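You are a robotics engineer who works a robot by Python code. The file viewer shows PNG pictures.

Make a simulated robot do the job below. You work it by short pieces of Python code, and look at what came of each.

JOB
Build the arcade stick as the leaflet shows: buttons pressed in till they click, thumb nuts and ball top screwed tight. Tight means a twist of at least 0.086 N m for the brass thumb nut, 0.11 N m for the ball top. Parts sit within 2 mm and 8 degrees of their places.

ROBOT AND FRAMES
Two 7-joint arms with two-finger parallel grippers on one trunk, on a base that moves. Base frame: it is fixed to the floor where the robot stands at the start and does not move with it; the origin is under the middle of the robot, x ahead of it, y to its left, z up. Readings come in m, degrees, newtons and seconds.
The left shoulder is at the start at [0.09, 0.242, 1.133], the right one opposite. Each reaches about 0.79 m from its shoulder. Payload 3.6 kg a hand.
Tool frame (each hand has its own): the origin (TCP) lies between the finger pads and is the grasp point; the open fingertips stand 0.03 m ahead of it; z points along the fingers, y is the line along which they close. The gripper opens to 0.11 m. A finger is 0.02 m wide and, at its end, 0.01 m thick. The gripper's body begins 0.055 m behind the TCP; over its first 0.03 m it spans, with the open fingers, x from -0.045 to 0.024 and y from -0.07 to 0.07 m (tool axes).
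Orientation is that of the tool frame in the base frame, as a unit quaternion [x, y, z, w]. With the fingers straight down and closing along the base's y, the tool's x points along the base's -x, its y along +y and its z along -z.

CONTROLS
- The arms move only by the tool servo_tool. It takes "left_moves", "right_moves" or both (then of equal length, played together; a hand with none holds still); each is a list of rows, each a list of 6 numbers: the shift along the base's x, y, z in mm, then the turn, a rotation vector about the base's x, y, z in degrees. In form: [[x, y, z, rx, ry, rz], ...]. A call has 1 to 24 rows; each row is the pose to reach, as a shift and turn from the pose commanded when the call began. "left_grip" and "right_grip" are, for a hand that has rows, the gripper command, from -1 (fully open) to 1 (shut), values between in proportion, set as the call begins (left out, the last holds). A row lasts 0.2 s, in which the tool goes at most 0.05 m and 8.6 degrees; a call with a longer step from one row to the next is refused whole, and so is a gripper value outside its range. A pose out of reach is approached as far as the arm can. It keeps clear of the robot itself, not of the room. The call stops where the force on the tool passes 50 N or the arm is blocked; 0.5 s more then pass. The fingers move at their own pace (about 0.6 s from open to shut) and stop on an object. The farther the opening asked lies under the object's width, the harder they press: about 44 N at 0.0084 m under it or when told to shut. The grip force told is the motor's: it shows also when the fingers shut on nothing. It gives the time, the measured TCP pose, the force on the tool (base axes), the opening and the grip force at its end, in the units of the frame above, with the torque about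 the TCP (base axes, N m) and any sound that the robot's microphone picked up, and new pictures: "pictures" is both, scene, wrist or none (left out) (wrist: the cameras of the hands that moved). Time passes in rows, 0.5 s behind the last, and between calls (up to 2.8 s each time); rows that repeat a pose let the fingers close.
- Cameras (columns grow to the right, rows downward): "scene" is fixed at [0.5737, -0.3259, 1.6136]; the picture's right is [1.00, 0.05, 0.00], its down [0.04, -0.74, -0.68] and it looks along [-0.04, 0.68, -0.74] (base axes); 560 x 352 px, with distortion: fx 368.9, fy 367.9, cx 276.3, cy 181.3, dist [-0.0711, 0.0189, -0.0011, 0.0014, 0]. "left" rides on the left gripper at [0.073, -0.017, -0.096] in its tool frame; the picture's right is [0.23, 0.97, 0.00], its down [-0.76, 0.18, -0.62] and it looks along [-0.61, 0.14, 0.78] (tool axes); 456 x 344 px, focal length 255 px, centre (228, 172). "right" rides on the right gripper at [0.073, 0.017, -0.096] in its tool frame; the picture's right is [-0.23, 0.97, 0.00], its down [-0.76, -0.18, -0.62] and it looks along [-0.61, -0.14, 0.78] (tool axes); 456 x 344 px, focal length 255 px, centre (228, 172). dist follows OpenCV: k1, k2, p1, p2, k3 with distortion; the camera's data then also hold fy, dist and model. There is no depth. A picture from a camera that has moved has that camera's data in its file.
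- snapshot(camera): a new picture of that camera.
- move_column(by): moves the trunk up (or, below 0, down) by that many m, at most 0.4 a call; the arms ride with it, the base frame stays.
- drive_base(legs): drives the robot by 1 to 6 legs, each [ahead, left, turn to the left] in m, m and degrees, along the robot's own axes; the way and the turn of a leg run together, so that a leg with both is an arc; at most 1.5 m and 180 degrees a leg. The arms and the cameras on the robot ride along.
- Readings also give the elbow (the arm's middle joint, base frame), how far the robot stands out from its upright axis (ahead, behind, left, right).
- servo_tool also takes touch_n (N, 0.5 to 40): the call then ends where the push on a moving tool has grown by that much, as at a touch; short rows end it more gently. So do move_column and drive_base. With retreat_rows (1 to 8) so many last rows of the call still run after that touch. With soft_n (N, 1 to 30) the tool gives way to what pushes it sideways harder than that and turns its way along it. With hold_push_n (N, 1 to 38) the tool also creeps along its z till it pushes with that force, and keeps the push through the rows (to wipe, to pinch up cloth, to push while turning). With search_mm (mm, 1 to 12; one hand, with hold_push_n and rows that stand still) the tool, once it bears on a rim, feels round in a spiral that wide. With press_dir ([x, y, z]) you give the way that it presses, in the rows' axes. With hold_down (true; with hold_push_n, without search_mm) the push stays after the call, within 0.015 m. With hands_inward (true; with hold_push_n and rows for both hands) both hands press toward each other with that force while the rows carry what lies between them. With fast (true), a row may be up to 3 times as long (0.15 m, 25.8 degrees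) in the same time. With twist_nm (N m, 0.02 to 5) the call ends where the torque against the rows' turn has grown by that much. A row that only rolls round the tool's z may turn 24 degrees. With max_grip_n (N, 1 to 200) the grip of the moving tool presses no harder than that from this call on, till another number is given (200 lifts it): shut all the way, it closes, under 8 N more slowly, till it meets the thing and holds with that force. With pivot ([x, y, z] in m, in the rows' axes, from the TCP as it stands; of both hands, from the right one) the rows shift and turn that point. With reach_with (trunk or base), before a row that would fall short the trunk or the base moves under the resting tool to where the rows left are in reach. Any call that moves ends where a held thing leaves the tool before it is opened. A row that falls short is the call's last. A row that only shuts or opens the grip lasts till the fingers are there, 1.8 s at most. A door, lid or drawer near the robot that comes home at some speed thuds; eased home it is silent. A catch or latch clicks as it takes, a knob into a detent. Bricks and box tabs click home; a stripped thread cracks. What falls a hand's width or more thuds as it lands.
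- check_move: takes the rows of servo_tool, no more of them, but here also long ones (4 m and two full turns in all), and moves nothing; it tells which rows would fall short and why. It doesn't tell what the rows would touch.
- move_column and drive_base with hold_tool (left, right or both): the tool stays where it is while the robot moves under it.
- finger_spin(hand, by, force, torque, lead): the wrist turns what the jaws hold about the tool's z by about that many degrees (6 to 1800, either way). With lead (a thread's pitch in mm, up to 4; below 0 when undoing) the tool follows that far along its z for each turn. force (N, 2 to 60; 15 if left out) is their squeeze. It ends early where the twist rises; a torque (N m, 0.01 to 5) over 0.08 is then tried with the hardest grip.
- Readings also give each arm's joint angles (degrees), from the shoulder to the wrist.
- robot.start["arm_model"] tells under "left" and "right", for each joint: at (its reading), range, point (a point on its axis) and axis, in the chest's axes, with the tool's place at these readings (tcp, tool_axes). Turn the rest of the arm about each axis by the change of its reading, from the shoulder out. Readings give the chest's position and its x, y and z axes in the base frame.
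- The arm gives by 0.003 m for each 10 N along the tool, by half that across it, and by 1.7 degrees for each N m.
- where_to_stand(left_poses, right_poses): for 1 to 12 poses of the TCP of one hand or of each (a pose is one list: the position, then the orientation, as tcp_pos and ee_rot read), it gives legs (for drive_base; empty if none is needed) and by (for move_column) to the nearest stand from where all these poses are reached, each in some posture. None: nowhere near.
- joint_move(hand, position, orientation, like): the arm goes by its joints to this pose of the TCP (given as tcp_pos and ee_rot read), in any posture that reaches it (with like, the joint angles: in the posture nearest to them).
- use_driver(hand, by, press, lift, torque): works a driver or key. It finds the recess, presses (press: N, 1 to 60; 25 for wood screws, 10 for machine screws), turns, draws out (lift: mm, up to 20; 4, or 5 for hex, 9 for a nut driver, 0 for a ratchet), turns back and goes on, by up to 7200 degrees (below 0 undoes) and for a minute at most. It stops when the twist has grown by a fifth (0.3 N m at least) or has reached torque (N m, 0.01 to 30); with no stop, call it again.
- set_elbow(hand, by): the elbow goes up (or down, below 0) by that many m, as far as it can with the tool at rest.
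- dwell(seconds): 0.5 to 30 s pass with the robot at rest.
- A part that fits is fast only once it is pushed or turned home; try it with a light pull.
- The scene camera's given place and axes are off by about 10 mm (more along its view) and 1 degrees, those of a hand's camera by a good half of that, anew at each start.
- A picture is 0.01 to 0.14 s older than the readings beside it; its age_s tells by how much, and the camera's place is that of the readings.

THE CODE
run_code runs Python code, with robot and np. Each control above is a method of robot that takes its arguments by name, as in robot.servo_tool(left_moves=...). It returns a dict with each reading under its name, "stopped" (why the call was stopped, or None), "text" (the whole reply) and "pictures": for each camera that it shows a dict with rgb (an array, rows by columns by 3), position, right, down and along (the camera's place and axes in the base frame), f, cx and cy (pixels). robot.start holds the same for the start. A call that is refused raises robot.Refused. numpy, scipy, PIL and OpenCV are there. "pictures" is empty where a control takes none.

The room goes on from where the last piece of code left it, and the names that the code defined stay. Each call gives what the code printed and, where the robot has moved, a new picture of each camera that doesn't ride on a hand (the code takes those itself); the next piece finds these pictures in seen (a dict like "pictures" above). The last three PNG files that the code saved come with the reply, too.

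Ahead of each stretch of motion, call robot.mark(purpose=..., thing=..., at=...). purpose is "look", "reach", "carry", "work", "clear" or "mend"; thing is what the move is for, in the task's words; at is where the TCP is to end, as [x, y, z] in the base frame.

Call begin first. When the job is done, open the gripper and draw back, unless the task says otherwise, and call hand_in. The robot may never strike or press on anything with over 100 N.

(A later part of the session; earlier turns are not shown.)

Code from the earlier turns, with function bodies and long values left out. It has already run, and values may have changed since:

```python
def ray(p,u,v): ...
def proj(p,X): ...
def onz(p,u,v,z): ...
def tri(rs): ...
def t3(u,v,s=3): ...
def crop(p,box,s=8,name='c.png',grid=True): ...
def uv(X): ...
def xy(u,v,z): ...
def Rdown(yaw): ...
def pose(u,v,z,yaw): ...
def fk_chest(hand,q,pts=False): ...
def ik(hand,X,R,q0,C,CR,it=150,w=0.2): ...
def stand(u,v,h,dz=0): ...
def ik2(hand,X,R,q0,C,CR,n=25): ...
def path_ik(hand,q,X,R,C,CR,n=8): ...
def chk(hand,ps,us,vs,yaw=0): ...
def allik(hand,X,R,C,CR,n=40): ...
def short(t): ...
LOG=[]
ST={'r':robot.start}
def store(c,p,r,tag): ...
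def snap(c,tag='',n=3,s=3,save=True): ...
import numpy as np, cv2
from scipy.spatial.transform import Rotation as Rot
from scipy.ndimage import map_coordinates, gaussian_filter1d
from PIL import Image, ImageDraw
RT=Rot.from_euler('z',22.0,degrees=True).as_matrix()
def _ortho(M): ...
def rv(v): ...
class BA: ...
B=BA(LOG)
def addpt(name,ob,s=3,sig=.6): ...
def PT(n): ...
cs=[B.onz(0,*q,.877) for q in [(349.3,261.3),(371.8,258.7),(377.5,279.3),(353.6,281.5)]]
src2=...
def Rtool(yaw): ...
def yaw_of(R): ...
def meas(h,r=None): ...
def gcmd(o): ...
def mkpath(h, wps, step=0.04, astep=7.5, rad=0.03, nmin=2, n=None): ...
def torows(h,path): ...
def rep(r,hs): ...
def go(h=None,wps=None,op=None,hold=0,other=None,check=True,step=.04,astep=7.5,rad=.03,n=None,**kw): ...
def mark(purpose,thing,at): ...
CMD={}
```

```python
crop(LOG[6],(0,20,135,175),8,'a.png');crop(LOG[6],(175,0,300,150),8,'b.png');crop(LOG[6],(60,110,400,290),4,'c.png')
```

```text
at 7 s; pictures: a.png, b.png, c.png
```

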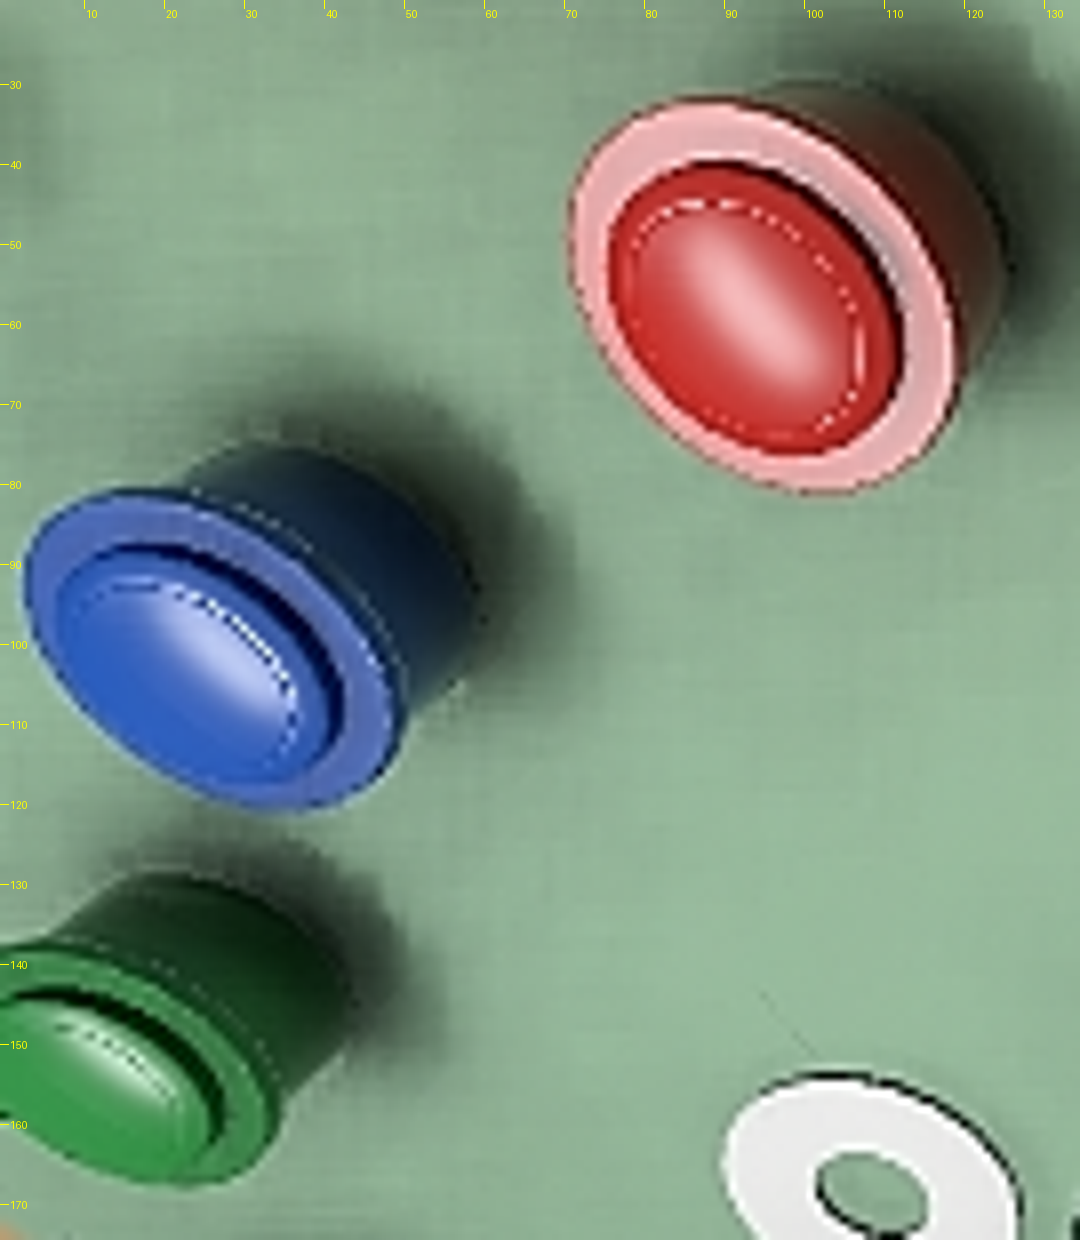

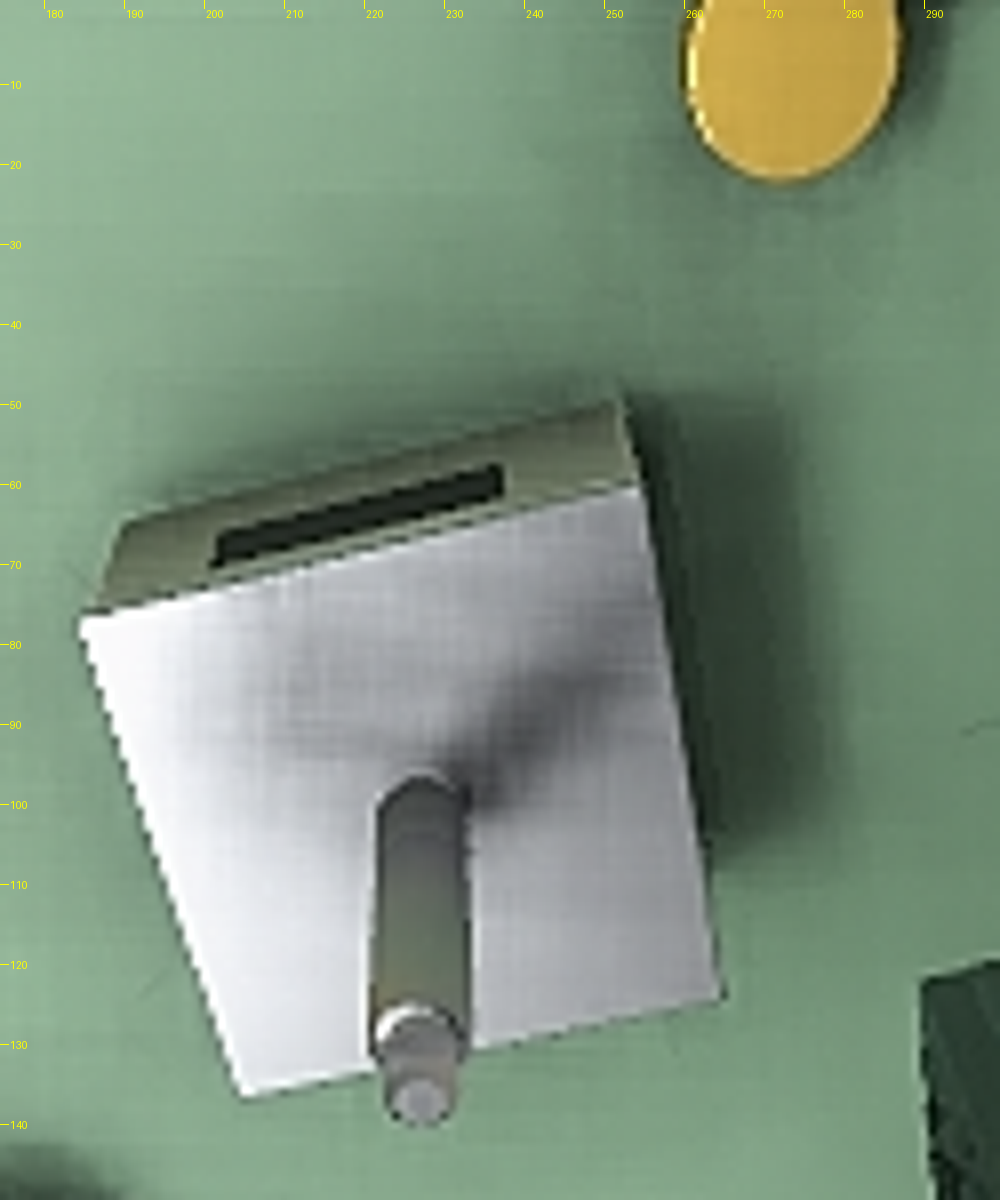

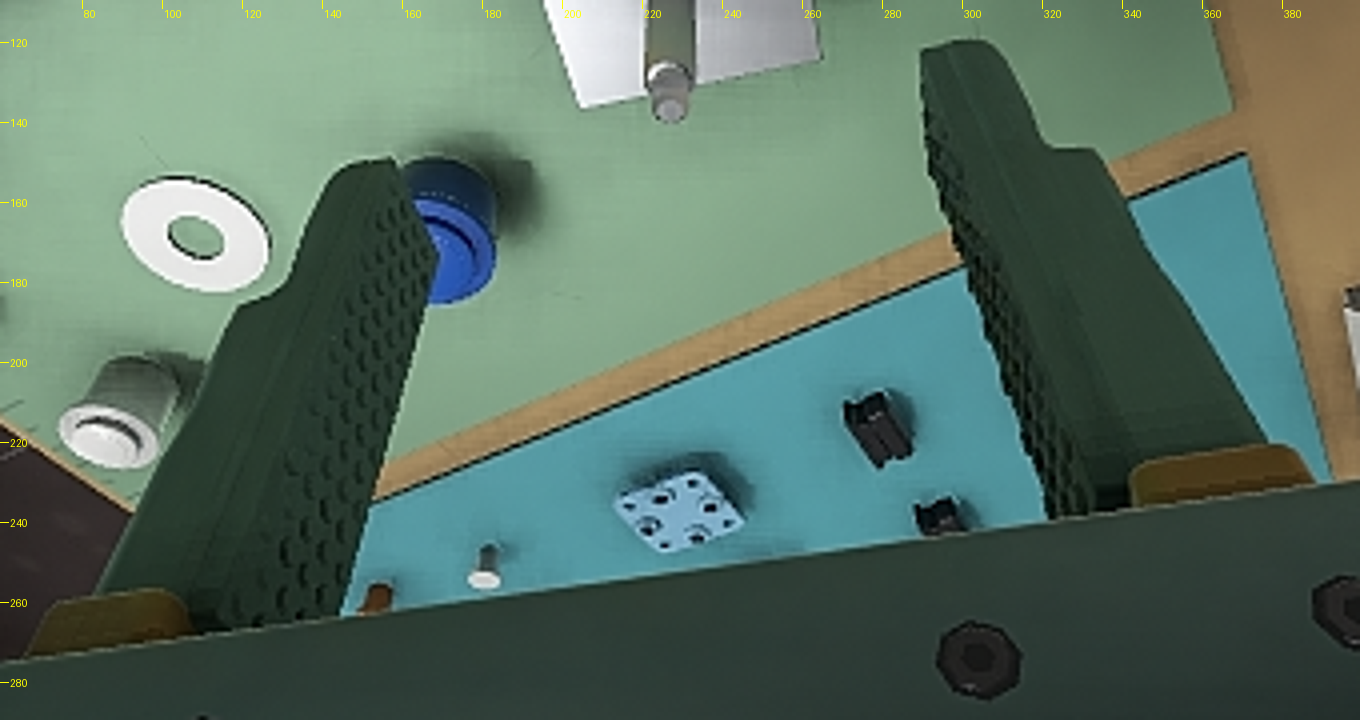

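```python
src3=r'''
OBJ={}
def circ(cx,cy,z,r,a): return np.stack([cx+r*np.cos(a),cy+r*np.sin(a),z+0*a],1)
def seg(a,b,t): a=np.array(a,float);b=np.array(b,float);return a+(b-a)*t[:,None]
class Obj:
    def __init__(s,name,kind,pose,imgs=None,onmat=True,sig=(.02,.02,.02,.3),tilt=0,intool=False):
        s.name=name;s.kind=kind;s.onmat=onmat;s.imgs=imgs;s.first=0;s.last=10**6;s.intool=intool;s.skip=set()
        s.n=[f'{name}_{a}' for a in ('u','v','z','yaw','r0','r1')]
        round_=kind in('bt','bw','nut','washer','ball','sleeve')
        for n,x,sg in zip(s.n,[pose[0],pose[1],0 if onmat else pose[2],np.radians(pose[3]),0,0],[sig[0],sig[1],0 if onmat else sig[2],0 if round_ else sig[3],tilt,tilt]): B.add(n,x,sg)
        s.names=s.n+(['zt'] if onmat else []);OBJ[name]=s
    def valid(s,i): return (i in s.imgs) if s.imgs is not None else (s.first<=i<=s.last and i not in s.skip)
    def T(s,p=None):
        p=p or B.p;u,v,z,y,a,b=[p[n] for n in s.n];c,sn=np.cos(y),np.sin(y)
        R=np.array([[c,-sn,0],[sn,c,0],[0,0,1]])
        if a or b:R=rv([a,b,0])@R
        return np.array([u,v,z+(p['zt'] if s.onmat else 0)]),R
    def W(s,X,p=None):
        t,R=s.T(p);return np.asarray(X,float)@R.T+t
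    def L(s,X):
        t,R=s.T();return (np.asarray(X,float)-t)@R
TT=np.linspace(0,1,200)
def val(p,x): return x(p) if callable(x) else (p[x] if isinstance(x,str) else x)
def Carc(names,cx,cy,z,r,cam,part='all',half=90):
    a0=np.arctan2(cam[1]-val(B.p,cy),cam[0]-val(B.p,cx))+(np.pi if part=='far' else 0)
    hw=np.pi if part=='all' else np.radians(half)
    return names,lambda p,t:circ(val(p,cx),val(p,cy),val(p,z),val(p,r),a0+hw*(2*t-1))
def Csides(names,cx,cy,z0,z1,r,cam):
    dx,dy=cam[0]-val(B.p,cx),cam[1]-val(B.p,cy);d=np.hypot(dx,dy);rr=val(B.p,r)
    if d<rr*2.5:return []
    out=[]
    for sg in(1,-1):
        a=np.arctan2(dy,dx)+sg*np.arccos(rr/d)
        out.append((names,lambda p,t,a=a:seg([val(p,cx)+val(p,r)*np.cos(a),val(p,cy)+val(p,r)*np.sin(a),val(p,z0)],[val(p,cx)+val(p,r)*np.cos(a),val(p,cy)+val(p,r)*np.sin(a),val(p,z1)],t)))
    return out
def Crect(names,f,m=0.002,sides='NFLR'):
    # f(p)->(x0,x1,y0,y1,z)
    out=[]
    def mk(k):
        def g(p,t):
            x0,x1,y0,y1,z=f(p)
            return {'N':lambda:seg([x0,y0+m,z],[x0,y1-m,z],t),'F':lambda:seg([x1,y0+m,z],[x1,y1-m,z],t),'R':lambda:seg([x0+m,y0,z],[x1-m,y0,z],t),'L':lambda:seg([x0+m,y1,z],[x1-m,y1,z],t)}[k]()
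        return g
    return [(names,mk(k)) for k in sides]
def facing(cam,x0,x1,y0,y1,m=0.):
    return ''.join(k for k,c in zip('NFRL',(cam[0]<x0-m,cam[0]>x1+m,cam[1]<y0-m,cam[1]>y1+m)) if c)
def notin(s_): return ''.join(k for k in 'NFRL' if k not in s_)
HOLES=['r0','y0','g0','b0','r1','y1','g1','b1','w0','w1','st']  # 0 far row, 1 near row
def geom(o,cam):
    p=B.p;k=o.kind;C=[];O=[]
    if k in('bt','bw'):
        rf,hf,rb=k+'_rf',k+'_hf',k+'_rb'
        C.append(Carc([rf,hf],0,0,hf,rf,cam,'far',100))
        C.append(Carc([k+'_rp',hf],0,0,hf,k+'_rp',cam,'near',70))
        if not getattr(o,'inserted',False):
            C.append(Carc([rb],0,0,0,rb,cam,'near',80));C+=Csides([rb],0,0,.001,.02,rb,cam)
        O=[('c',0,0,p[rb],0,p[hf]),('c',0,0,p[rf],p[hf]-.003,p[hf]),('c',0,0,p[k+'_rp'],p[hf],p[hf]+.004),('c',0,0,p[k+'_rp']*.6,p[hf],p[hf]+.006)]
    elif k=='nut':
        C=[Carc(['nt_r','nt_h'],0,0,'nt_h','nt_r',cam,'far',85),Carc(['nt_r'],0,0,0,'nt_r',cam,'near',85)]+Csides(['nt_r'],0,0,.001,.008,'nt_r',cam);O=[('c',0,0,p['nt_r'],0,p['nt_h'])]
    elif k=='washer':
        C=[Carc(['wa_ro','wa_h'],0,0,'wa_h','wa_ro',cam),Carc(['wa_ri','wa_h'],0,0,'wa_h','wa_ri',cam)]
    elif k=='sleeve':
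        C=[Carc(['sl_r','sl_h'],0,0,'sl_h','sl_r',cam,'far',90),Carc(['sl_ri','sl_h'],0,0,'sl_h','sl_ri',cam),Carc(['sl_r'],0,0,0,'sl_r',cam,'near',80)]+Csides(['sl_r'],0,0,.001,.034,'sl_r',cam);O=[('c',0,0,p['sl_r'],0,p['sl_h'])]
    elif k=='ball':
        c=np.array([0,0,p['ba_h']]);d=cam-c;D=np.linalg.norm(d);d=d/D;e1=np.cross(d,[.3,.9,.1]);e1/=np.linalg.norm(e1);e2=np.cross(d,e1);q=p['ba_r']/D
        C=[(['ba_r','ba_h'],lambda p,t:np.array([0,0,p['ba_h']])+p['ba_r']*(q*d+np.sqrt(1-q*q)*(np.cos(2*np.pi*t)[:,None]*e1+np.sin(2*np.pi*t)[:,None]*e2)))]
        O=[('c',0,0,p['ba_r']*.7,p['ba_h']-p['ba_r']*.7,p['ba_h']+p['ba_r']*.7),('c',0,0,p['ba_r']*.95,p['ba_h']-p['ba_r']*.3,p['ba_h']+p['ba_r']*.3)]
    elif k=='stick':
        a,b,h=p['sk_a'],p['sk_b'],p['sk_h'];nm=['sk_a','sk_b','sk_h']
        if not getattr(o,'covered',False):
            C=Crect(nm,lambda p:(-p['sk_a'],p['sk_a'],-p['sk_b'],p['sk_b'],p['sk_h']))
            C+=Crect(nm,lambda p:(-p['sk_a'],p['sk_a'],-p['sk_b'],p['sk_b'],0),sides=facing(cam,-a,a,-b,b,.03))
        C+=Csides(['sk_r','sk_h1'],0,0,h+.003,lambda p:p['sk_h1']-.002,'sk_r',cam)
        C+=[Carc(['sk_r2','sk_h2'],0,0,'sk_h2','sk_r2',cam,'far',80)]
        O=[('b',[-a,-b,0],[a,b,h]),('c',0,0,p['sk_r'],h,p['sk_h1']),('c',0,0,p['sk_r2'],h,p['sk_h2'])]
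    elif k=='case':
        a,b,h,w=p['cs_a'],p['cs_b'],p['cs_h'],p['cs_w'];nm=['cs_a','cs_b','cs_h','cs_w'];fc=facing(cam,-a,a,-b,b,-.01)
        out=lambda z:(lambda p:(-p['cs_a'],p['cs_a'],-p['cs_b'],p['cs_b'],val(p,z)))
        inn=lambda z:(lambda p:(-p['cs_a']+p['cs_w'],p['cs_a']-p['cs_w'],-p['cs_b']+p['cs_w'],p['cs_b']-p['cs_w'],val(p,z)))
        C=Crect(nm,out(0),.012,facing(cam,-a,a,-b,b,.04))
        if not getattr(o,'covered',False):
            C+=Crect(nm,out('cs_h'),.012,notin(fc))+Crect(nm,inn('cs_h'),.016,fc)+Crect(nm+['cs_f'],inn('cs_f'),.016,notin(facing(cam,-a,a,-b,b,-.04)))
            sn=['se_x','se_y','se_a','se_h','cs_f','se_w'];sx,sy,sa=p['se_x'],p['se_y'],p['se_a']
            def sq(d,z): return lambda p:(p['se_x']-p['se_a']-val(p,d),p['se_x']+p['se_a']+val(p,d),p['se_y']-p['se_a']-val(p,d),p['se_y']+p['se_a']+val(p,d),val(p,z))
            f_=facing(cam,sx-sa,sx+sa,sy-sa,sy+sa)
            for dd,zz,sd in ((0,'cs_f',notin(f_)),('se_w','se_h',notin(f_)),('se_w','cs_f',f_),(0,'se_h',f_)):
                for k2 in sd:
                    nm2,g=Crect(sn,sq(dd,zz),.002,k2)[0]
                    if k2 in 'LR':C.append((nm2,g))
                    else: C+=[(nm2,lambda p,t,g=g:g(p,t*.17)),(nm2,lambda p,t,g=g:g(p,1-t*.17))]
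            for q in('NL','NR','FL','FR'):
                cx='po_xN' if q[0]=='N' else 'po_xF';cy='po_yL' if q[1]=='L' else 'po_yR'
                C.append(Carc([cx,cy,'po_r','cs_f'],cx,cy,'cs_f','po_r',cam,'near',90));C.append(Carc([cx,cy,'po_r','po_h'],cx,cy,'po_h','po_r',cam,'far',90))
                if q!='FR':O.append(('c',p[cx],p[cy],.0014,0,p['po_h']+.006))
        O+=[('b',[-a,-b,0],[-a+w,b,h]),('b',[a-w,-b,0],[a,b,h]),('b',[-a,-b,0],[a,-b+w,h]),('b',[-a,b-w,0],[a,b,h])]
        for sx_ in(1,-1):
            for sy_ in(1,-1):
                c=np.array([sx_*p['sd_a'],sy_*p['sd_b'],0]);O+=[('b',c-[.006,.006,0],c+[.006,.006,h]),('c',c[0],c[1],.0025,h,p['sd_h'])]
                if not getattr(o,'covered',False):
                    C+=Csides(['sd_a','sd_b','sd_r'],lambda p,sx_=sx_:sx_*p['sd_a'],lambda p,sy_=sy_:sy_*p['sd_b'],h+.001,p['sd_h']-.002,'sd_r',cam)
    elif k=='panel':   # origin on the top face
        a,b=p['pn_a'],p['pn_b'];nm=['pn_a','pn_b','pn_t'];fc=facing(cam,-a,a,-b,b)
        C=Crect(nm,lambda p:(-p['pn_a'],p['pn_a'],-p['pn_b'],p['pn_b'],0),.01,notin(fc))+Crect(nm,lambda p:(-p['pn_a'],p['pn_a'],-p['pn_b'],p['pn_b'],-p['pn_t']),.01,fc)
        C+=Crect(['pn_s0','pn_s1'],lambda p:(p['pn_s0'],p['pn_s1'],-b,b,0.0002),.005,'NF')
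        for hn in HOLES:
            if hn in getattr(o,'filled',()):continue
            r='h_rw' if hn[0]=='w' else 'h_rs' if hn=='st' else 'h_r';x,y=f'h{hn}_x',f'h{hn}_y'
            C+=[Carc([x,y,r],x,y,0,r,cam,'near',85),Carc([x,y,r,'pn_t'],x,y,lambda p:-p['pn_t'],r,cam,'far',70)]
        if not getattr(o,'seated',False):
            for sx_ in(1,-1):
                for sy_ in(1,-1): C.append(Carc(['sd_a','sd_b','h_rc'],lambda p,sx_=sx_:sx_*p['sd_a'],lambda p,sy_=sy_:sy_*p['sd_b'],0,'h_rc',cam))
        O=[('pl',[-a,-b,-p['pn_t']],[a,b,0])]
    elif k=='pcb':   # origin on the top face, middle of the hole pattern
        a,b=p['pc_a'],p['pc_b'];nm=['pc_a','pc_b','pc_t'];fc=facing(cam,-a,a,-b,b)
        C=Crect(nm,lambda p:(-p['pc_a'],p['pc_a'],-p['pc_b'],p['pc_b'],0),.002,notin(fc))+Crect(nm,lambda p:(-p['pc_a'],p['pc_a'],-p['pc_b'],p['pc_b'],-p['pc_t']),.002,fc)
        for sx_,sy_ in((-1,1),(-1,-1),(1,1)): C.append(Carc(['pc_hx','pc_hy','pc_hr'],lambda p,sx_=sx_:sx_*p['pc_hx'],lambda p,sy_=sy_:sy_*p['pc_hy'],0,'pc_hr',cam))
        O=[('pl',[-a,-b,-p['pc_t']],[a,b,0]),('b',[.008,-b-.001,0],[a+.001,-b+.016,.008]),('b',[-.017,-.027,0],[-.008,.027,.007])]
    return C,O
def hit(pr,X,cam,m):
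    D=cam-X;D=np.where(np.abs(D)<1e-9,1e-9,D)
    if pr[0] in('b','pl'):
        lo=np.array(pr[1])-m;hi=np.array(pr[2])+m;t1=(lo-X)/D;t2=(hi-X)/D
        return np.maximum(np.minimum(t1,t2).max(1),0)<np.minimum(np.maximum(t1,t2).min(1),1)
    _,cx,cy,r,z0,z1=pr;ta=(z0-m-X[:,2])/D[:,2];tb=(z1+m-X[:,2])/D[:,2]
    t0=np.maximum(np.minimum(ta,tb),0);t1=np.minimum(np.maximum(ta,tb),1);q=X[:,:2]-[cx,cy]
    t=np.clip(-(q*D[:,:2]).sum(1)/(D[:,:2]**2).sum(1),t0,t1)
    return (t0<t1)&(np.linalg.norm(q+D[:,:2]*t[:,None],axis=1)<r+m)
def finger_occ(o): 
    out=[]
    for s_ in(1,-1):
        for (y0,y1,z0,z1) in((0,.011,-.005,.0305),(0,.022,-.07,.003)):
            a,b=sorted((s_*(o/2+y0),s_*(o/2+y1)));out.append(('b',[-.0105,a,z0],[.0105,b,z1]))
    return out
def bodymask(c,uv):
    if c=='right': return uv[:,1]>280-(uv[:,0]-30)*52/395-5
    if c=='left': return uv[:,1]>199+(uv[:,0]-15)*61/400-5
    return np.zeros(len(uv),bool)
def finger_contours(i):
    d=LOG[i];o=d['open'];c=d['cam'];cam=B.mount(c)[0];C=[]
    for s_ in(1,-1):
        y=lambda p,s_=s_:s_*(o/2+p['f_off'])
        nm=['f_off','f_w','f_k']
        if s_*cam[1]<o/2-.008:
            C.append((nm,lambda p,t,y=y:seg([-p['f_w']*.8,y(p),.03],[p['f_w']*.8,y(p),.03],t)))
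            C.append((nm,lambda p,t,y=y:seg([-p['f_w']-.002*p['f_k'],y(p),.028],[-p['f_w']-.06*p['f_k'],y(p),-.03],t)))
        C.append((['f_off','f_wt'],lambda p,t,y=y,s_=s_:seg([p['f_wt'],y(p)+s_*.001,.03],[p['f_wt'],y(p)+s_*.006,.03],t)))
    return C
def find_edges(i,names,fn,R,tag,vis,intool=False,thr=7,rs=.35):
    d=LOG[i];cam=B.cam(i,intool=intool);X=fn(B.p,TT)
    if (((X-cam[0])@cam[1])[:,2]<.03).any():return None
    uv=B.pj(i,X,cam);s_=np.r_[0,np.cumsum(np.linalg.norm(np.diff(uv,axis=0),axis=1))]
    n=int(min(s_[-1]/1.0,150))
    if n<3:return None
    t=np.interp((np.arange(n)+.5)/n*s_[-1],s_,TT);X=fn(B.p,t);uv=B.pj(i,X,cam);tg=B.pj(i,fn(B.p,t+1e-4),cam)-uv
    tg/=np.linalg.norm(tg,axis=1)[:,None]+1e-12;nr=np.stack([-tg[:,1],tg[:,0]],1);H,W=d['rgb'].shape[:2]
    ok=(uv[:,0]>2)&(uv[:,0]<W-3)&(uv[:,1]>2)&(uv[:,1]<H-3)&~bodymask(d['cam'],uv)
    if ok.sum()<3:return None
    ok&=vis(X)
    if 'mask' in d: ok&=~d['mask'][np.clip(uv[:,1].astype(int),0,H-1),np.clip(uv[:,0].astype(int),0,W-1)]
    if ok.sum()<3:return None
    t,uv,nr,tg=t[ok],uv[ok],nr[ok],tg[ok]
    if 'fl' not in d:d['fl']=d['rgb'].astype(np.float32)
    off=np.arange(-R-2,R+2.01,.25);prof=0
    for a in(-.7,0,.7):
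        q=(uv+a*tg)[:,None,:]+off[None,:,None]*nr[:,None,:]
        prof=prof+cv2.remap(d['fl'],q[...,0].astype(np.float32),q[...,1].astype(np.float32),cv2.INTER_LINEAR,borderMode=cv2.BORDER_REPLICATE)/3
    g=gaussian_filter1d(prof,2.0,axis=1,order=1)*4
    Y=g.mean(2,keepdims=True);g=np.sqrt(Y[...,0]**2+2.0*((g-Y)**2).sum(2))
    pk=np.zeros_like(g,bool);pk[:,1:-1]=(g[:,1:-1]>=g[:,:-2])&(g[:,1:-1]>g[:,2:])
    sc=np.where(pk&(np.abs(off)<=R),g*np.exp(-.5*(off/(.7*R))**2),0);j=sc.argmax(1);r_=np.arange(len(j));ok=(sc[r_,j]>0)&(g[r_,j]>thr)
    if ok.sum()<3:return None
    j=np.clip(j,1,len(off)-2);a,b,c=g[r_,j-1],g[r_,j],g[r_,j+1];e=off[j]+.25*.5*(a-c)/(a-2*b+c-1e-9)
    t=t[ok];m=ok.sum()
    return dict(i=i,names=names,fn=lambda p:fn(p,t),uv=(uv+e[:,None]*nr)[ok],n=nr[ok],sig=.25*np.sqrt(max(m,4)/4)**.85*(1.5 if d['cam']=='scene' else 1),rs=max(rs,R/5),intool=intool,tag=tag)
def assoc(i,R=2,only=None,fingers=True):
    B.img(i);d=LOG[i];cam=B.cam(i)[0]
    B.edges=[b for b in B.edges if b['i']!=i or (only is not None and b['tag'] not in only)]
    os_=[o for o in OBJ.values() if o.valid(i)];G={o.name:geom(o,o.L(cam)) for o in os_}
    if d['cam']!='scene': tt,Rt=B.tool(i);fo=finger_occ(d['open']);ct=(cam-tt)@Rt
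    for o in os_:
        if only is not None and o.name not in only:continue
        def vis(X):
            ok=np.ones(len(X),bool)
            for o2 in os_:
                Xl=o2.L(X);cl=o2.L(cam)
                for pr in G[o2.name][1]:
                    if o2 is o and pr[0]=='pl':continue
                    ok&=~hit(pr,Xl,cl,-.0005 if o2 is o else (.0012 if pr[0]!='pl' else -.0002))
            if d['cam']!='scene':
                for pr in fo: ok&=~hit(pr,(X-tt)@Rt,ct,.001)
            return ok
        for nm,f in G[o.name][0]:
            b=find_edges(i,o.names+nm,lambda p,t,f=f,o=o:o.W(f(p,t),p),R,o.name,vis)
            if b:B.edges.append(b)
    if d['cam']!='scene' and fingers and only is None and d.get('free',True):
        for nm,f in finger_contours(i):
            b=find_edges(i,nm,f,R,'finger',lambda X:np.ones(len(X),bool),True,thr=12)
            if b:B.edges.append(b)
def overlay(i,box=None,s=3,name='o.png',extra=()):
    d=LOG[i];H,W=d['rgb'].shape[:2];box=box or (0,0,W,min(H,290 if d['cam']!='scene' else H))
    im=Image.fromarray(d['rgb']).crop(box);im=im.resize((im.width*s,im.height*s),Image.BICUBIC);dr=ImageDraw.Draw(im)
    f=lambda uv:(uv-box[:2]+.5)*s
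    for b in B.edges:
        if b['i']==i:
            r=B.res(b)
            for (x,y),e in zip(f(B.pj(i,b['fn'](B.p),intool=b['intool'])),r): dr.rectangle([x-.5,y-.5,x+.5,y+.5],fill=(0,255,255) if abs(e)<.6 else (255,0,255))
    for X in extra:
        for x,y in f(B.pj(i,X)): dr.rectangle([x-.5,y-.5,x+.5,y+.5],fill=(255,255,0))
    im.save(name)
def stats(i):
    D={}
    for b in B.edges:
        if b['i']==i:D.setdefault(b['tag'],[]).append(B.res(b))
    print(i,{k:(len(np.concatenate(v)),round(float(np.median(np.abs(np.concatenate(v)))),2)) for k,v in D.items()})
'''
open('model.py','w').write(src3);exec(src3)
init=dict(zt=.8495,bt_rf=.0165,bt_hf=.022,bt_rb=.0145,bt_rp=.012,bw_rf=.0135,bw_hf=.022,bw_rb=.0115,bw_rp=.009,nt_r=.009,nt_h=.0105,wa_ro=.017,wa_ri=.0065,wa_h=.0015,sl_r=.006,sl_ri=.0045,sl_h=.04,ba_r=.0175,ba_h=.0165,
 sk_a=.026,sk_b=.026,sk_h=.029,sk_r=.0045,sk_h1=.07,sk_r2=.003,sk_h2=.08,cs_a=.079,cs_b=.119,cs_h=.047,cs_w=.003,cs_f=.003,se_a=.027,se_w=.003,se_h=.010,po_r=.0035,po_h=.012,sd_a=.069,sd_b=.109,sd_h=.059,sd_r=.0025,
 pn_a=.079,pn_b=.119,pn_t=.003,h_r=.015,h_rw=.012,h_rs=.012,h_rc=.003,pc_a=.022,pc_b=.04,pc_t=.0016,pc_hx=.017,pc_hy=.035,pc_hr=.002,f_off=0,f_w=.0095,f_wt=.0092)
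for k,v in init.items():B.add(k,v,.003)
B.add('zt',.8495,.02);B.add('f_k',0,.03);B.add('f_off',0,.0007)
for n in ['green1','green2','blue1','blue2','red1','red2','y1','y2']:Obj(n,'bt',[*PT(n)[:2],0,0])
for n in ['white1','white2']:Obj(n,'bw',[*PT(n)[:2],0,0])
for n in 'ABCD':Obj('nut'+n,'nut',[*PT('nut'+n)[:2],0,0])
Obj('washer','washer',[*PT('washer')[:2],0,0]);Obj('ball','ball',[*PT('ball')[:2],0,0]);Obj('sleeve','sleeve',[*PT('sleeveT')[:2],0,0])
Obj('stick','stick',[.7195,-.205,0,-14])
cc=np.mean([PT(k) for k in('sNL','sFL','sNR','sFR')],0);case=Obj('case','case',[cc[0],cc[1],0,1.3])
pc_=np.mean([PT(k) for k in('phNL','phFL','phNR','phFR')],0);panel=Obj('panel','panel',[*pc_,2.7],onmat=False)
pcb=Obj('pcb','pcb',[*((PT('bNR')+PT('bFL'))/2),1.0],onmat=False)
q=case.L([.5222,.1653,.86]);B.add('se_x',q[0],.003);B.add('se_y',q[1],.003)
for n,x in zip(('po_xN','po_yL','po_xF','po_yR'),(*case.L(PT('pinNL'))[:2],case.L(PT('pinFL'))[0],case.L(PT('pinNR'))[1])):B.add(n,x,.003)
hp={'r1':(755,524),'y1':(596,602),'g1':(434,638),'b1':(268,652),'r0':(778,657),'y0':(626,728),'g0':(471,759),'b0':(313,772),'w0':(1049,739),'w1':(897,770),'st':(1035,535)}
for k,(x,y) in hp.items():
    q=panel.L(B.onz(4,195+x/8-.5,100+y/8-.5,pc_[2]-.001));B.add(f'h{k}_x',q[0],.003);B.add(f'h{k}_y',q[1],.003)
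B.add('pn_s0',panel.L(B.onz(4,207,168,pc_[2]))[0],.003);B.add('pn_s1',panel.L(B.onz(4,208.5,171.7,pc_[2]))[0],.003)
B.pts=[b for b in B.pts if b['tag']!='tip' and b['tag'].startswith(('plug','mat'))]+[b for b in B.pts if b['tag']=='tip']
for i,ob in ((5,{'matFR':(842,722)}),): pass
for i in (5,6): B.img(i)
for R_ in (3,3,2.5,2,1.5):
    for i in range(7): assoc(i,R_*(1.7 if i>=5 and R_>2 else 1))
    B.solve(3)
for i in range(7):stats(i)
B.show('left','right','scene','i5','i6');B.show(*init.keys(),'se_','po_','f_k');B.show('stick','case','panel','pcb_','h')
overlay(4,name='a.png');overlay(5,name='b.png');overlay(6,name='c.png')
```

```text
0 {'green1': (37, 0.21), 'green2': (50, 0.1), 'blue1': (48, 0.11), 'blue2': (54, 0.12), 'red1': (44, 0.22), 'red2': (46, 0.22), 'y1': (43, 0.14), 'y2': (44, 0.17), 'white1': (22, 0.35), 'white2': (42, 0.2), 'nutA': (22, 0.14), 'nutB': (17, 0.14), 'nutC': (12, 0.26), 'nutD': (17, 0.15), 'washer': (75, 0.09), 'ball': (35, 0.17), 'sleeve': (33, 0.14), 'stick': (139, 0.27), 'case': (526, 0.23), 'panel': (602, 0.27), 'pcb': (49, 0.22)}
1 {'green1': (95, 0.3), 'red1': (21, 0.32), 'white1': (51, 0.15), 'ball': (64, 0.06), 'sleeve': (63, 0.16), 'case': (767, 0.14), 'panel': (622, 0.18), 'pcb': (155, 0.19), 'finger': (218, 0.08)}
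2 {'green2': (70, 0.07), 'blue1': (68, 0.12), 'blue2': (59, 0.25), 'red1': (25, 0.14), 'red2': (62, 0.2), 'y1': (32, 0.2), 'y2': (10, 0.11), 'white2': (52, 0.17), 'nutA': (24, 0.1), 'nutB': (18, 0.13), 'nutD': (8, 0.12), 'washer': (73, 0.07), 'stick': (59, 0.24), 'case': (325, 0.13), 'panel': (93, 0.44), 'finger': (220, 0.14)}
3 {'green1': (92, 0.11), 'case': (26, 0.35), 'panel': (66, 0.19), 'pcb': (157, 0.17), 'finger': (222, 0.08)}
4 {'green1': (102, 0.1), 'green2': (91, 0.12), 'blue1': (80, 0.11), 'blue2': (74, 0.19), 'red1': (75, 0.13), 'red2': (17, 0.1), 'y1': (71, 0.09), 'y2': (63, 0.2), 'white2': (76, 0.2), 'nutA': (40, 0.27), 'nutB': (33, 0.14), 'nutC': (24, 0.18), 'nutD': (18, 0.17), 'washer': (96, 0.07), 'ball': (43, 0.09), 'sleeve': (78, 0.14), 'case': (999, 0.13), 'panel': (830, 0.16), 'pcb': (187, 0.14), 'finger': (225, 0.12)}
5 {'green2': (108, 0.12), 'blue1': (104, 0.11), 'blue2': (84, 0.15), 'red1': (110, 0.3), 'red2': (95, 0.12), 'y1': (104, 0.21), 'y2': (92, 0.13), 'white2': (73, 0.16), 'nutA': (42, 0.12), 'nutB': (53, 0.31), 'nutC': (48, 0.26), 'washer': (26, 0.09), 'stick': (200, 0.22), 'case': (9, 0.05), 'panel': (381, 0.09), 'finger': (234, 0.19)}
6 {'green2': (116, 0.2), 'blue1': (171, 0.2), 'blue2': (62, 0.16), 'red2': (178, 0.24), 'y1': (45, 0.09), 'white2': (34, 0.16), 'nutA': (48, 0.24), 'nutD': (46, 0.19), 'washer': (115, 0.07), 'stick': (353, 0.22), 'finger': (228, 0.2)}
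scene_t0=4.92(1.16) scene_r0=-0.36(0.07) scene_t1=-1.69(1.05) scene_r1=-0.41(0.07) scene_t2=-8.92(1.33) scene_r2=-0.42(0.06) left_t0=2.70(0.27) left_r0=0.26(0.08) left_t1=1.42(0.17) left_r1=-0.01(0.06) left_t2=-3.25(0.22) left_r2=-0.42(0.03) right_t0=7.47(0.24) right_r0=-0.15(0.05) right_t1=3.41(0.12) right_r1=0.10(0.04) right_t2=1.53(0.22) right_r2=0.01(0.02) i5_t0=-0.28(0.40) i5_r0=0.01(0.06) i5_t1=0.19(0.39) i5_r1=-0.01(0.06) i5_t2=-0.49(0.37) i5_r2=-0.00(0.05) i6_t0=0.41(0.56) i6_r0=-0.02(0.07) i6_t1=0.37(0.49) i6_r1=-0.17(0.05) i6_t2=1.02(0.41) i6_r2=0.04(0.05)
zt=853.17(0.58) bt_rf=16.24(0.05) bt_hf=21.76(0.11) bt_rb=14.34(0.03) bt_rp=10.58(0.05) bw_rf=13.26(0.14) bw_hf=21.65(0.22) bw_rb=11.32(0.06) bw_rp=6.87(0.17) nt_r=8.09(0.04) nt_h=10.51(0.16) wa_ro=18.87(0.09) wa_ri=7.38(0.10) wa_h=0.30(0.14) sl_r=6.69(0.07) sl_ri=4.59(0.14) sl_h=40.93(0.27) ba_r=16.78(0.13) ba_h=15.22(0.50) sk_a=26.07(0.07) sk_b=25.96(0.07) sk_h=27.40(0.17) sk_r=4.44(0.05) sk_h1=70.02(3.00) sk_r2=0.21(0.02) sk_h2=74.85(0.54) cs_a=76.21(0.14) cs_b=116.31(0.17) cs_h=47.92(0.23) cs_w=0.48(0.11) cs_f=5.91(0.19) se_a=26.24(0.09) se_w=3.98(0.15) se_h=1.81(0.39) po_r=3.84(0.06) po_h=14.78(0.28) sd_a=69.14(0.14) sd_b=109.05(0.17) sd_h=59.00(0.00) sd_r=1.65(0.00) pn_a=80.14(0.16) pn_b=120.17(0.18) pn_t=0.00(0.17) h_r=14.95(0.06) h_rw=11.89(0.12) h_rs=10.78(0.13) h_rc=2.93(0.06) pc_a=21.34(0.13) pc_b=39.36(0.12) pc_t=4.02(0.43) pc_hx=17.39(0.13) pc_hy=35.58(0.12) pc_hr=1.92(0.08) f_off=0.52(0.08) f_w=9.79(0.21) f_wt=9.57(0.19) f_k=0.41(2.09) se_x=-4.11(0.10) se_y=70.98(0.12) po_xN=-16.67(0.10) po_yL=-10.04(0.09) po_xF=17.25(0.13) po_yR=-79.99(0.14)
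h_r=14.95(0.06) h_rw=11.89(0.12) h_rs=10.78(0.13) h_rc=2.93(0.06) stick_u=719.34(0.51) stick_v=-204.75(0.56) stick_z=0.00(0.00) stick_yaw=-13.89(0.16) stick_r0=0.00(0.00) stick_r1=0.00(0.00) case_u=525.57(0.39) case_v=94.76(0.35) case_z=0.00(0.00) case_yaw=1.31(0.06) case_r0=0.00(0.00) case_r1=0.00(0.00) panel_u=715.29(0.51) panel_v=112.42(0.39) panel_z=874.90(0.59) panel_yaw=2.84(0.06) panel_r0=0.00(0.00) panel_r1=0.00(0.00) pcb_u=589.49(0.47) pcb_v=294.06(0.44) pcb_z=862.50(0.60) pcb_yaw=1.62(0.13) pcb_r0=0.00(0.00) pcb_r1=0.00(0.00) hr1_x=-23.87(0.18) hr1_y=13.83(0.18) hy1_x=-11.93(0.17) hy1_y=-22.11(0.17) hg1_x=-12.03(0.19) hg1_y=-58.10(0.21) hb1_x=-17.95(0.12) hb1_y=-94.20(0.18) hr0_x=13.90(0.19) hr0_y=13.92(0.20) hy0_x=26.19(0.21) hy0_y=-21.82(0.23) hg0_x=25.96(0.14) hg0_y=-58.20(0.15) hb0_x=20.06(0.12) hb0_y=-94.08(0.18) hw0_x=55.80(0.23) hw0_y=70.18(0.24) hw1_x=56.02(0.24) hw1_y=36.10(0.26) hst_x=-5.11(0.19) hst_y=70.24(0.20)
at 7 s; pictures: a.png, b.png, c.png
```

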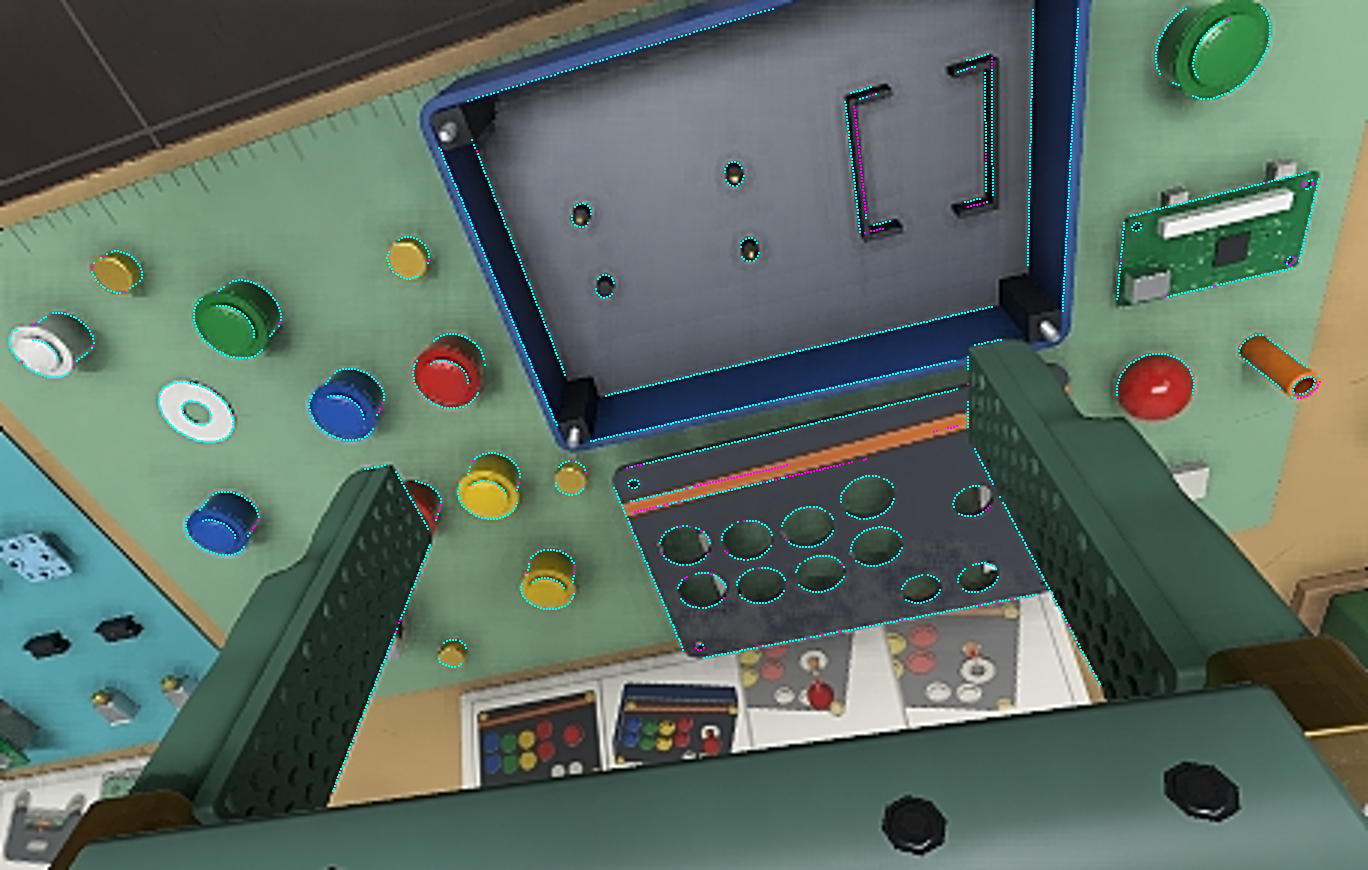

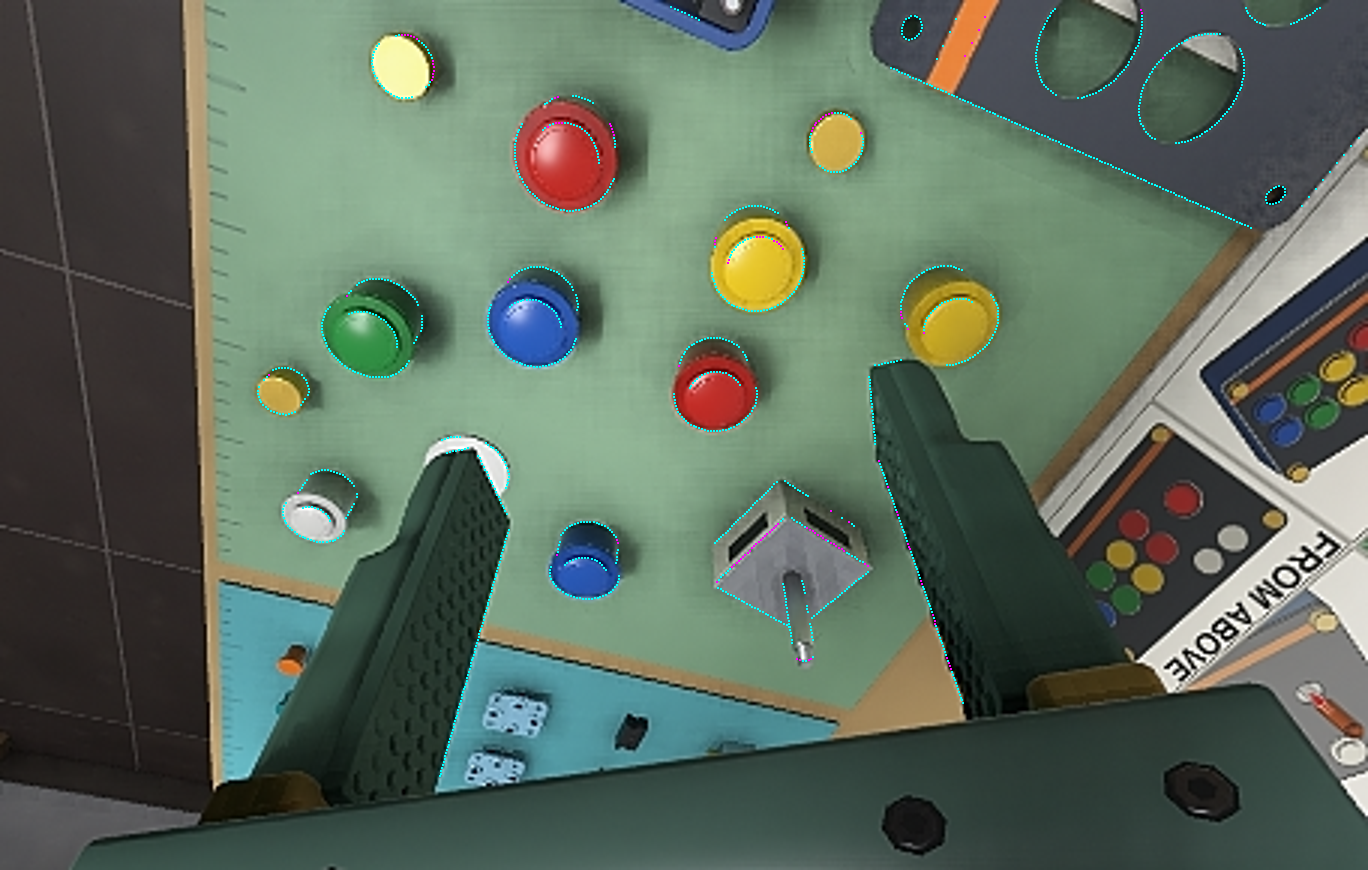

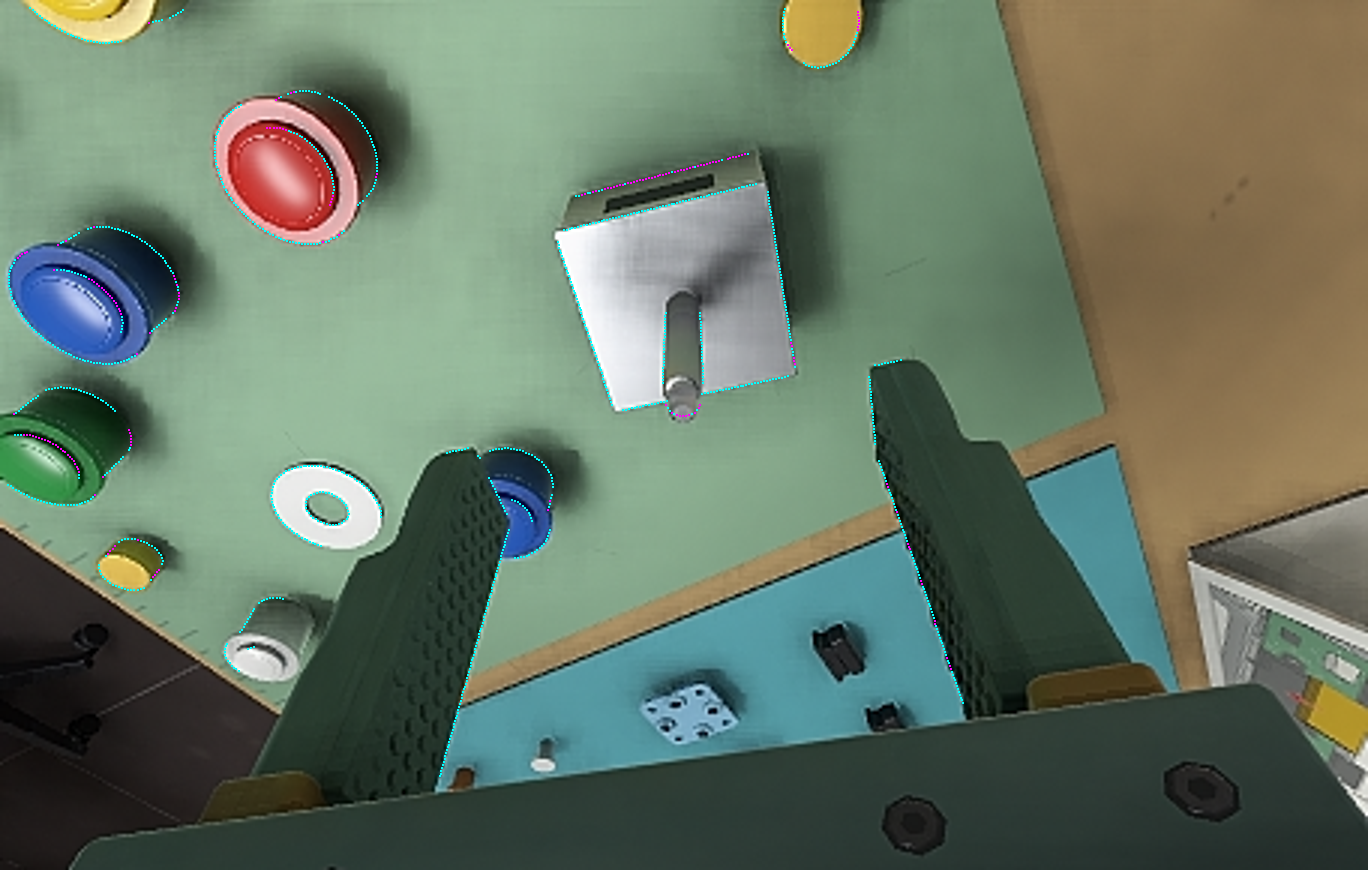

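```python
des=dict(cs_a=.080,cs_b=.120,cs_w=.004,sd_a=.069,sd_b=.109,pn_a=.080,pn_b=.120,se_x=-.005,se_y=.070,po_xN=-.017,po_xF=.017,po_yL=-.010,po_yR=-.080,pc_hx=.017,pc_hy=.035,sk_a=.026,sk_b=.026,
 hr1_x=-.024,hr1_y=.014,hy1_x=-.012,hy1_y=-.022,hg1_x=-.012,hg1_y=-.058,hb1_x=-.018,hb1_y=-.094,hr0_x=.014,hr0_y=.014,hy0_x=.026,hy0_y=-.022,hg0_x=.026,hg0_y=-.058,hb0_x=.020,hb0_y=-.094,hw0_x=.056,hw0_y=.070,hw1_x=.056,hw1_y=.036,hst_x=-.005,hst_y=.070)
for k,v in des.items():B.add(k,v,.00015)
B.add('pn_t',0,0);B.add('pc_t',.0016,.0003);B.add('sd_r',.0025,.0004);B.add('sk_r2',.002,.0005);B.add('sk_h2',.078,.003);B.add('se_a',.0265,.0005);B.add('se_w',.003,.0005);B.add('se_h',.011,.002);B.add('cs_f',.004,.002);B.add('wa_h',.0015,.0005)
B.add('bt_rp',.012,.001);B.add('bw_rp',.009,.001);B.add('f_k',0,0)
B.add('pn_s0',-.062,.003);B.add('pn_s1',-.054,.003)
_s=src3.replace("C.append(Carc([k+'_rp',hf],0,0,hf,k+'_rp',cam,'near',70))","pass")
_o=OBJ;exec(_s.replace("OBJ={}\n","",1));src3=_s
B.pts=[b for b in B.pts if b['tag']!='tip']
def refit(imgs,Rs=(2,1.5,1.2),it=2,**kw):
    for R_ in Rs:
        for i in imgs: assoc(i,R_)
        B.solve(it,**kw)
refit(range(7),(2,1.5,1.2,1.2))
B.show('left','right','i5','i6');B.show(*init.keys(),'se_','po_','pn_s');B.show('stick','case','panel','pcb_')
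def toolT(i):
    t,R=B.tool(i);return np.r_[t,yaw_of(R)]
print(toolT(6),CMD['right'])
overlay(4,(130,0,370,160),6,name='a.png');overlay(1,(0,10,240,170),6,name='b.png');overlay(6,(175,0,300,150),8,name='c.png')
```

```text
left_t0=3.51(0.62) left_r0=0.08(0.08) left_t1=1.45(0.17) left_r1=-0.06(0.06) left_t2=-3.35(0.24) left_r2=-0.44(0.03) right_t0=8.09(0.61) right_r0=-0.22(0.05) right_t1=3.51(0.12) right_r1=0.10(0.04) right_t2=1.24(0.24) right_r2=0.03(0.02) i5_t0=-0.02(0.38) i5_r0=-0.01(0.06) i5_t1=0.19(0.41) i5_r1=-0.02(0.06) i5_t2=-0.22(0.37) i5_r2=0.01(0.05) i6_t0=0.34(0.63) i6_r0=0.03(0.07) i6_t1=-0.34(0.50) i6_r1=-0.23(0.05) i6_t2=1.27(0.39) i6_r2=-0.02(0.05)
zt=853.78(0.47) bt_rf=16.47(0.05) bt_hf=21.01(0.11) bt_rb=14.42(0.03) bt_rp=12.00(0.00) bw_rf=13.48(0.15) bw_hf=21.29(0.23) bw_rb=11.40(0.06) bw_rp=9.00(0.00) nt_r=8.28(0.04) nt_h=10.03(0.16) wa_ro=18.89(0.09) wa_ri=7.38(0.10) wa_h=0.28(0.13) sl_r=6.73(0.07) sl_ri=4.60(0.13) sl_h=40.96(0.26) ba_r=16.80(0.13) ba_h=15.07(0.50) sk_a=25.94(0.06) sk_b=25.85(0.06) sk_h=28.09(0.16) sk_r=4.43(0.05) sk_h1=69.99(3.00) sk_r2=0.10(0.01) sk_h2=80.25(0.36) cs_a=79.86(0.08) cs_b=119.87(0.08) cs_h=48.15(0.20) cs_w=3.71(0.08) cs_f=4.68(0.19) se_a=27.43(0.07) se_w=1.70(0.12) se_h=9.74(0.35) po_r=3.67(0.06) po_h=14.67(0.26) sd_a=69.06(0.09) sd_b=108.99(0.08) sd_h=59.00(0.00) sd_r=1.90(0.00) pn_a=79.99(0.09) pn_b=120.06(0.08) pn_t=0.00(0.00) h_r=14.97(0.03) h_rw=11.90(0.10) h_rs=10.75(0.11) h_rc=2.95(0.06) pc_a=21.98(0.09) pc_b=39.88(0.09) pc_t=1.62(0.24) pc_hx=17.14(0.09) pc_hy=34.99(0.08) pc_hr=1.88(0.07) f_off=0.65(0.09) f_w=9.52(0.62) f_wt=9.82(0.61) se_x=-5.23(0.08) se_y=69.86(0.07) po_xN=-16.90(0.08) po_yL=-9.96(0.08) po_xF=17.09(0.09) po_yR=-79.99(0.09) pn_s0=-61.73(0.17) pn_s1=-52.60(0.18)
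stick_u=719.64(0.53) stick_v=-204.70(0.52) stick_z=0.00(0.00) stick_yaw=-13.96(0.15) stick_r0=0.00(0.00) stick_r1=0.00(0.00) case_u=525.92(0.54) case_v=94.76(0.43) case_z=0.00(0.00) case_yaw=1.31(0.06) case_r0=0.00(0.00) case_r1=0.00(0.00) panel_u=715.15(0.56) panel_v=112.51(0.48) panel_z=875.99(0.47) panel_yaw=2.90(0.06) panel_r0=0.00(0.00) panel_r1=0.00(0.00) pcb_u=589.81(0.62) pcb_v=294.13(0.45) pcb_z=861.76(0.49) pcb_yaw=1.44(0.13) pcb_r0=0.00(0.00) pcb_r1=0.00(0.00)
[   0.7176   -0.2054    0.9756 -103.8962] [   0.7195   -0.205     0.975  -104.    ]
at 7 s; pictures: a.png, b.png, c.png
```

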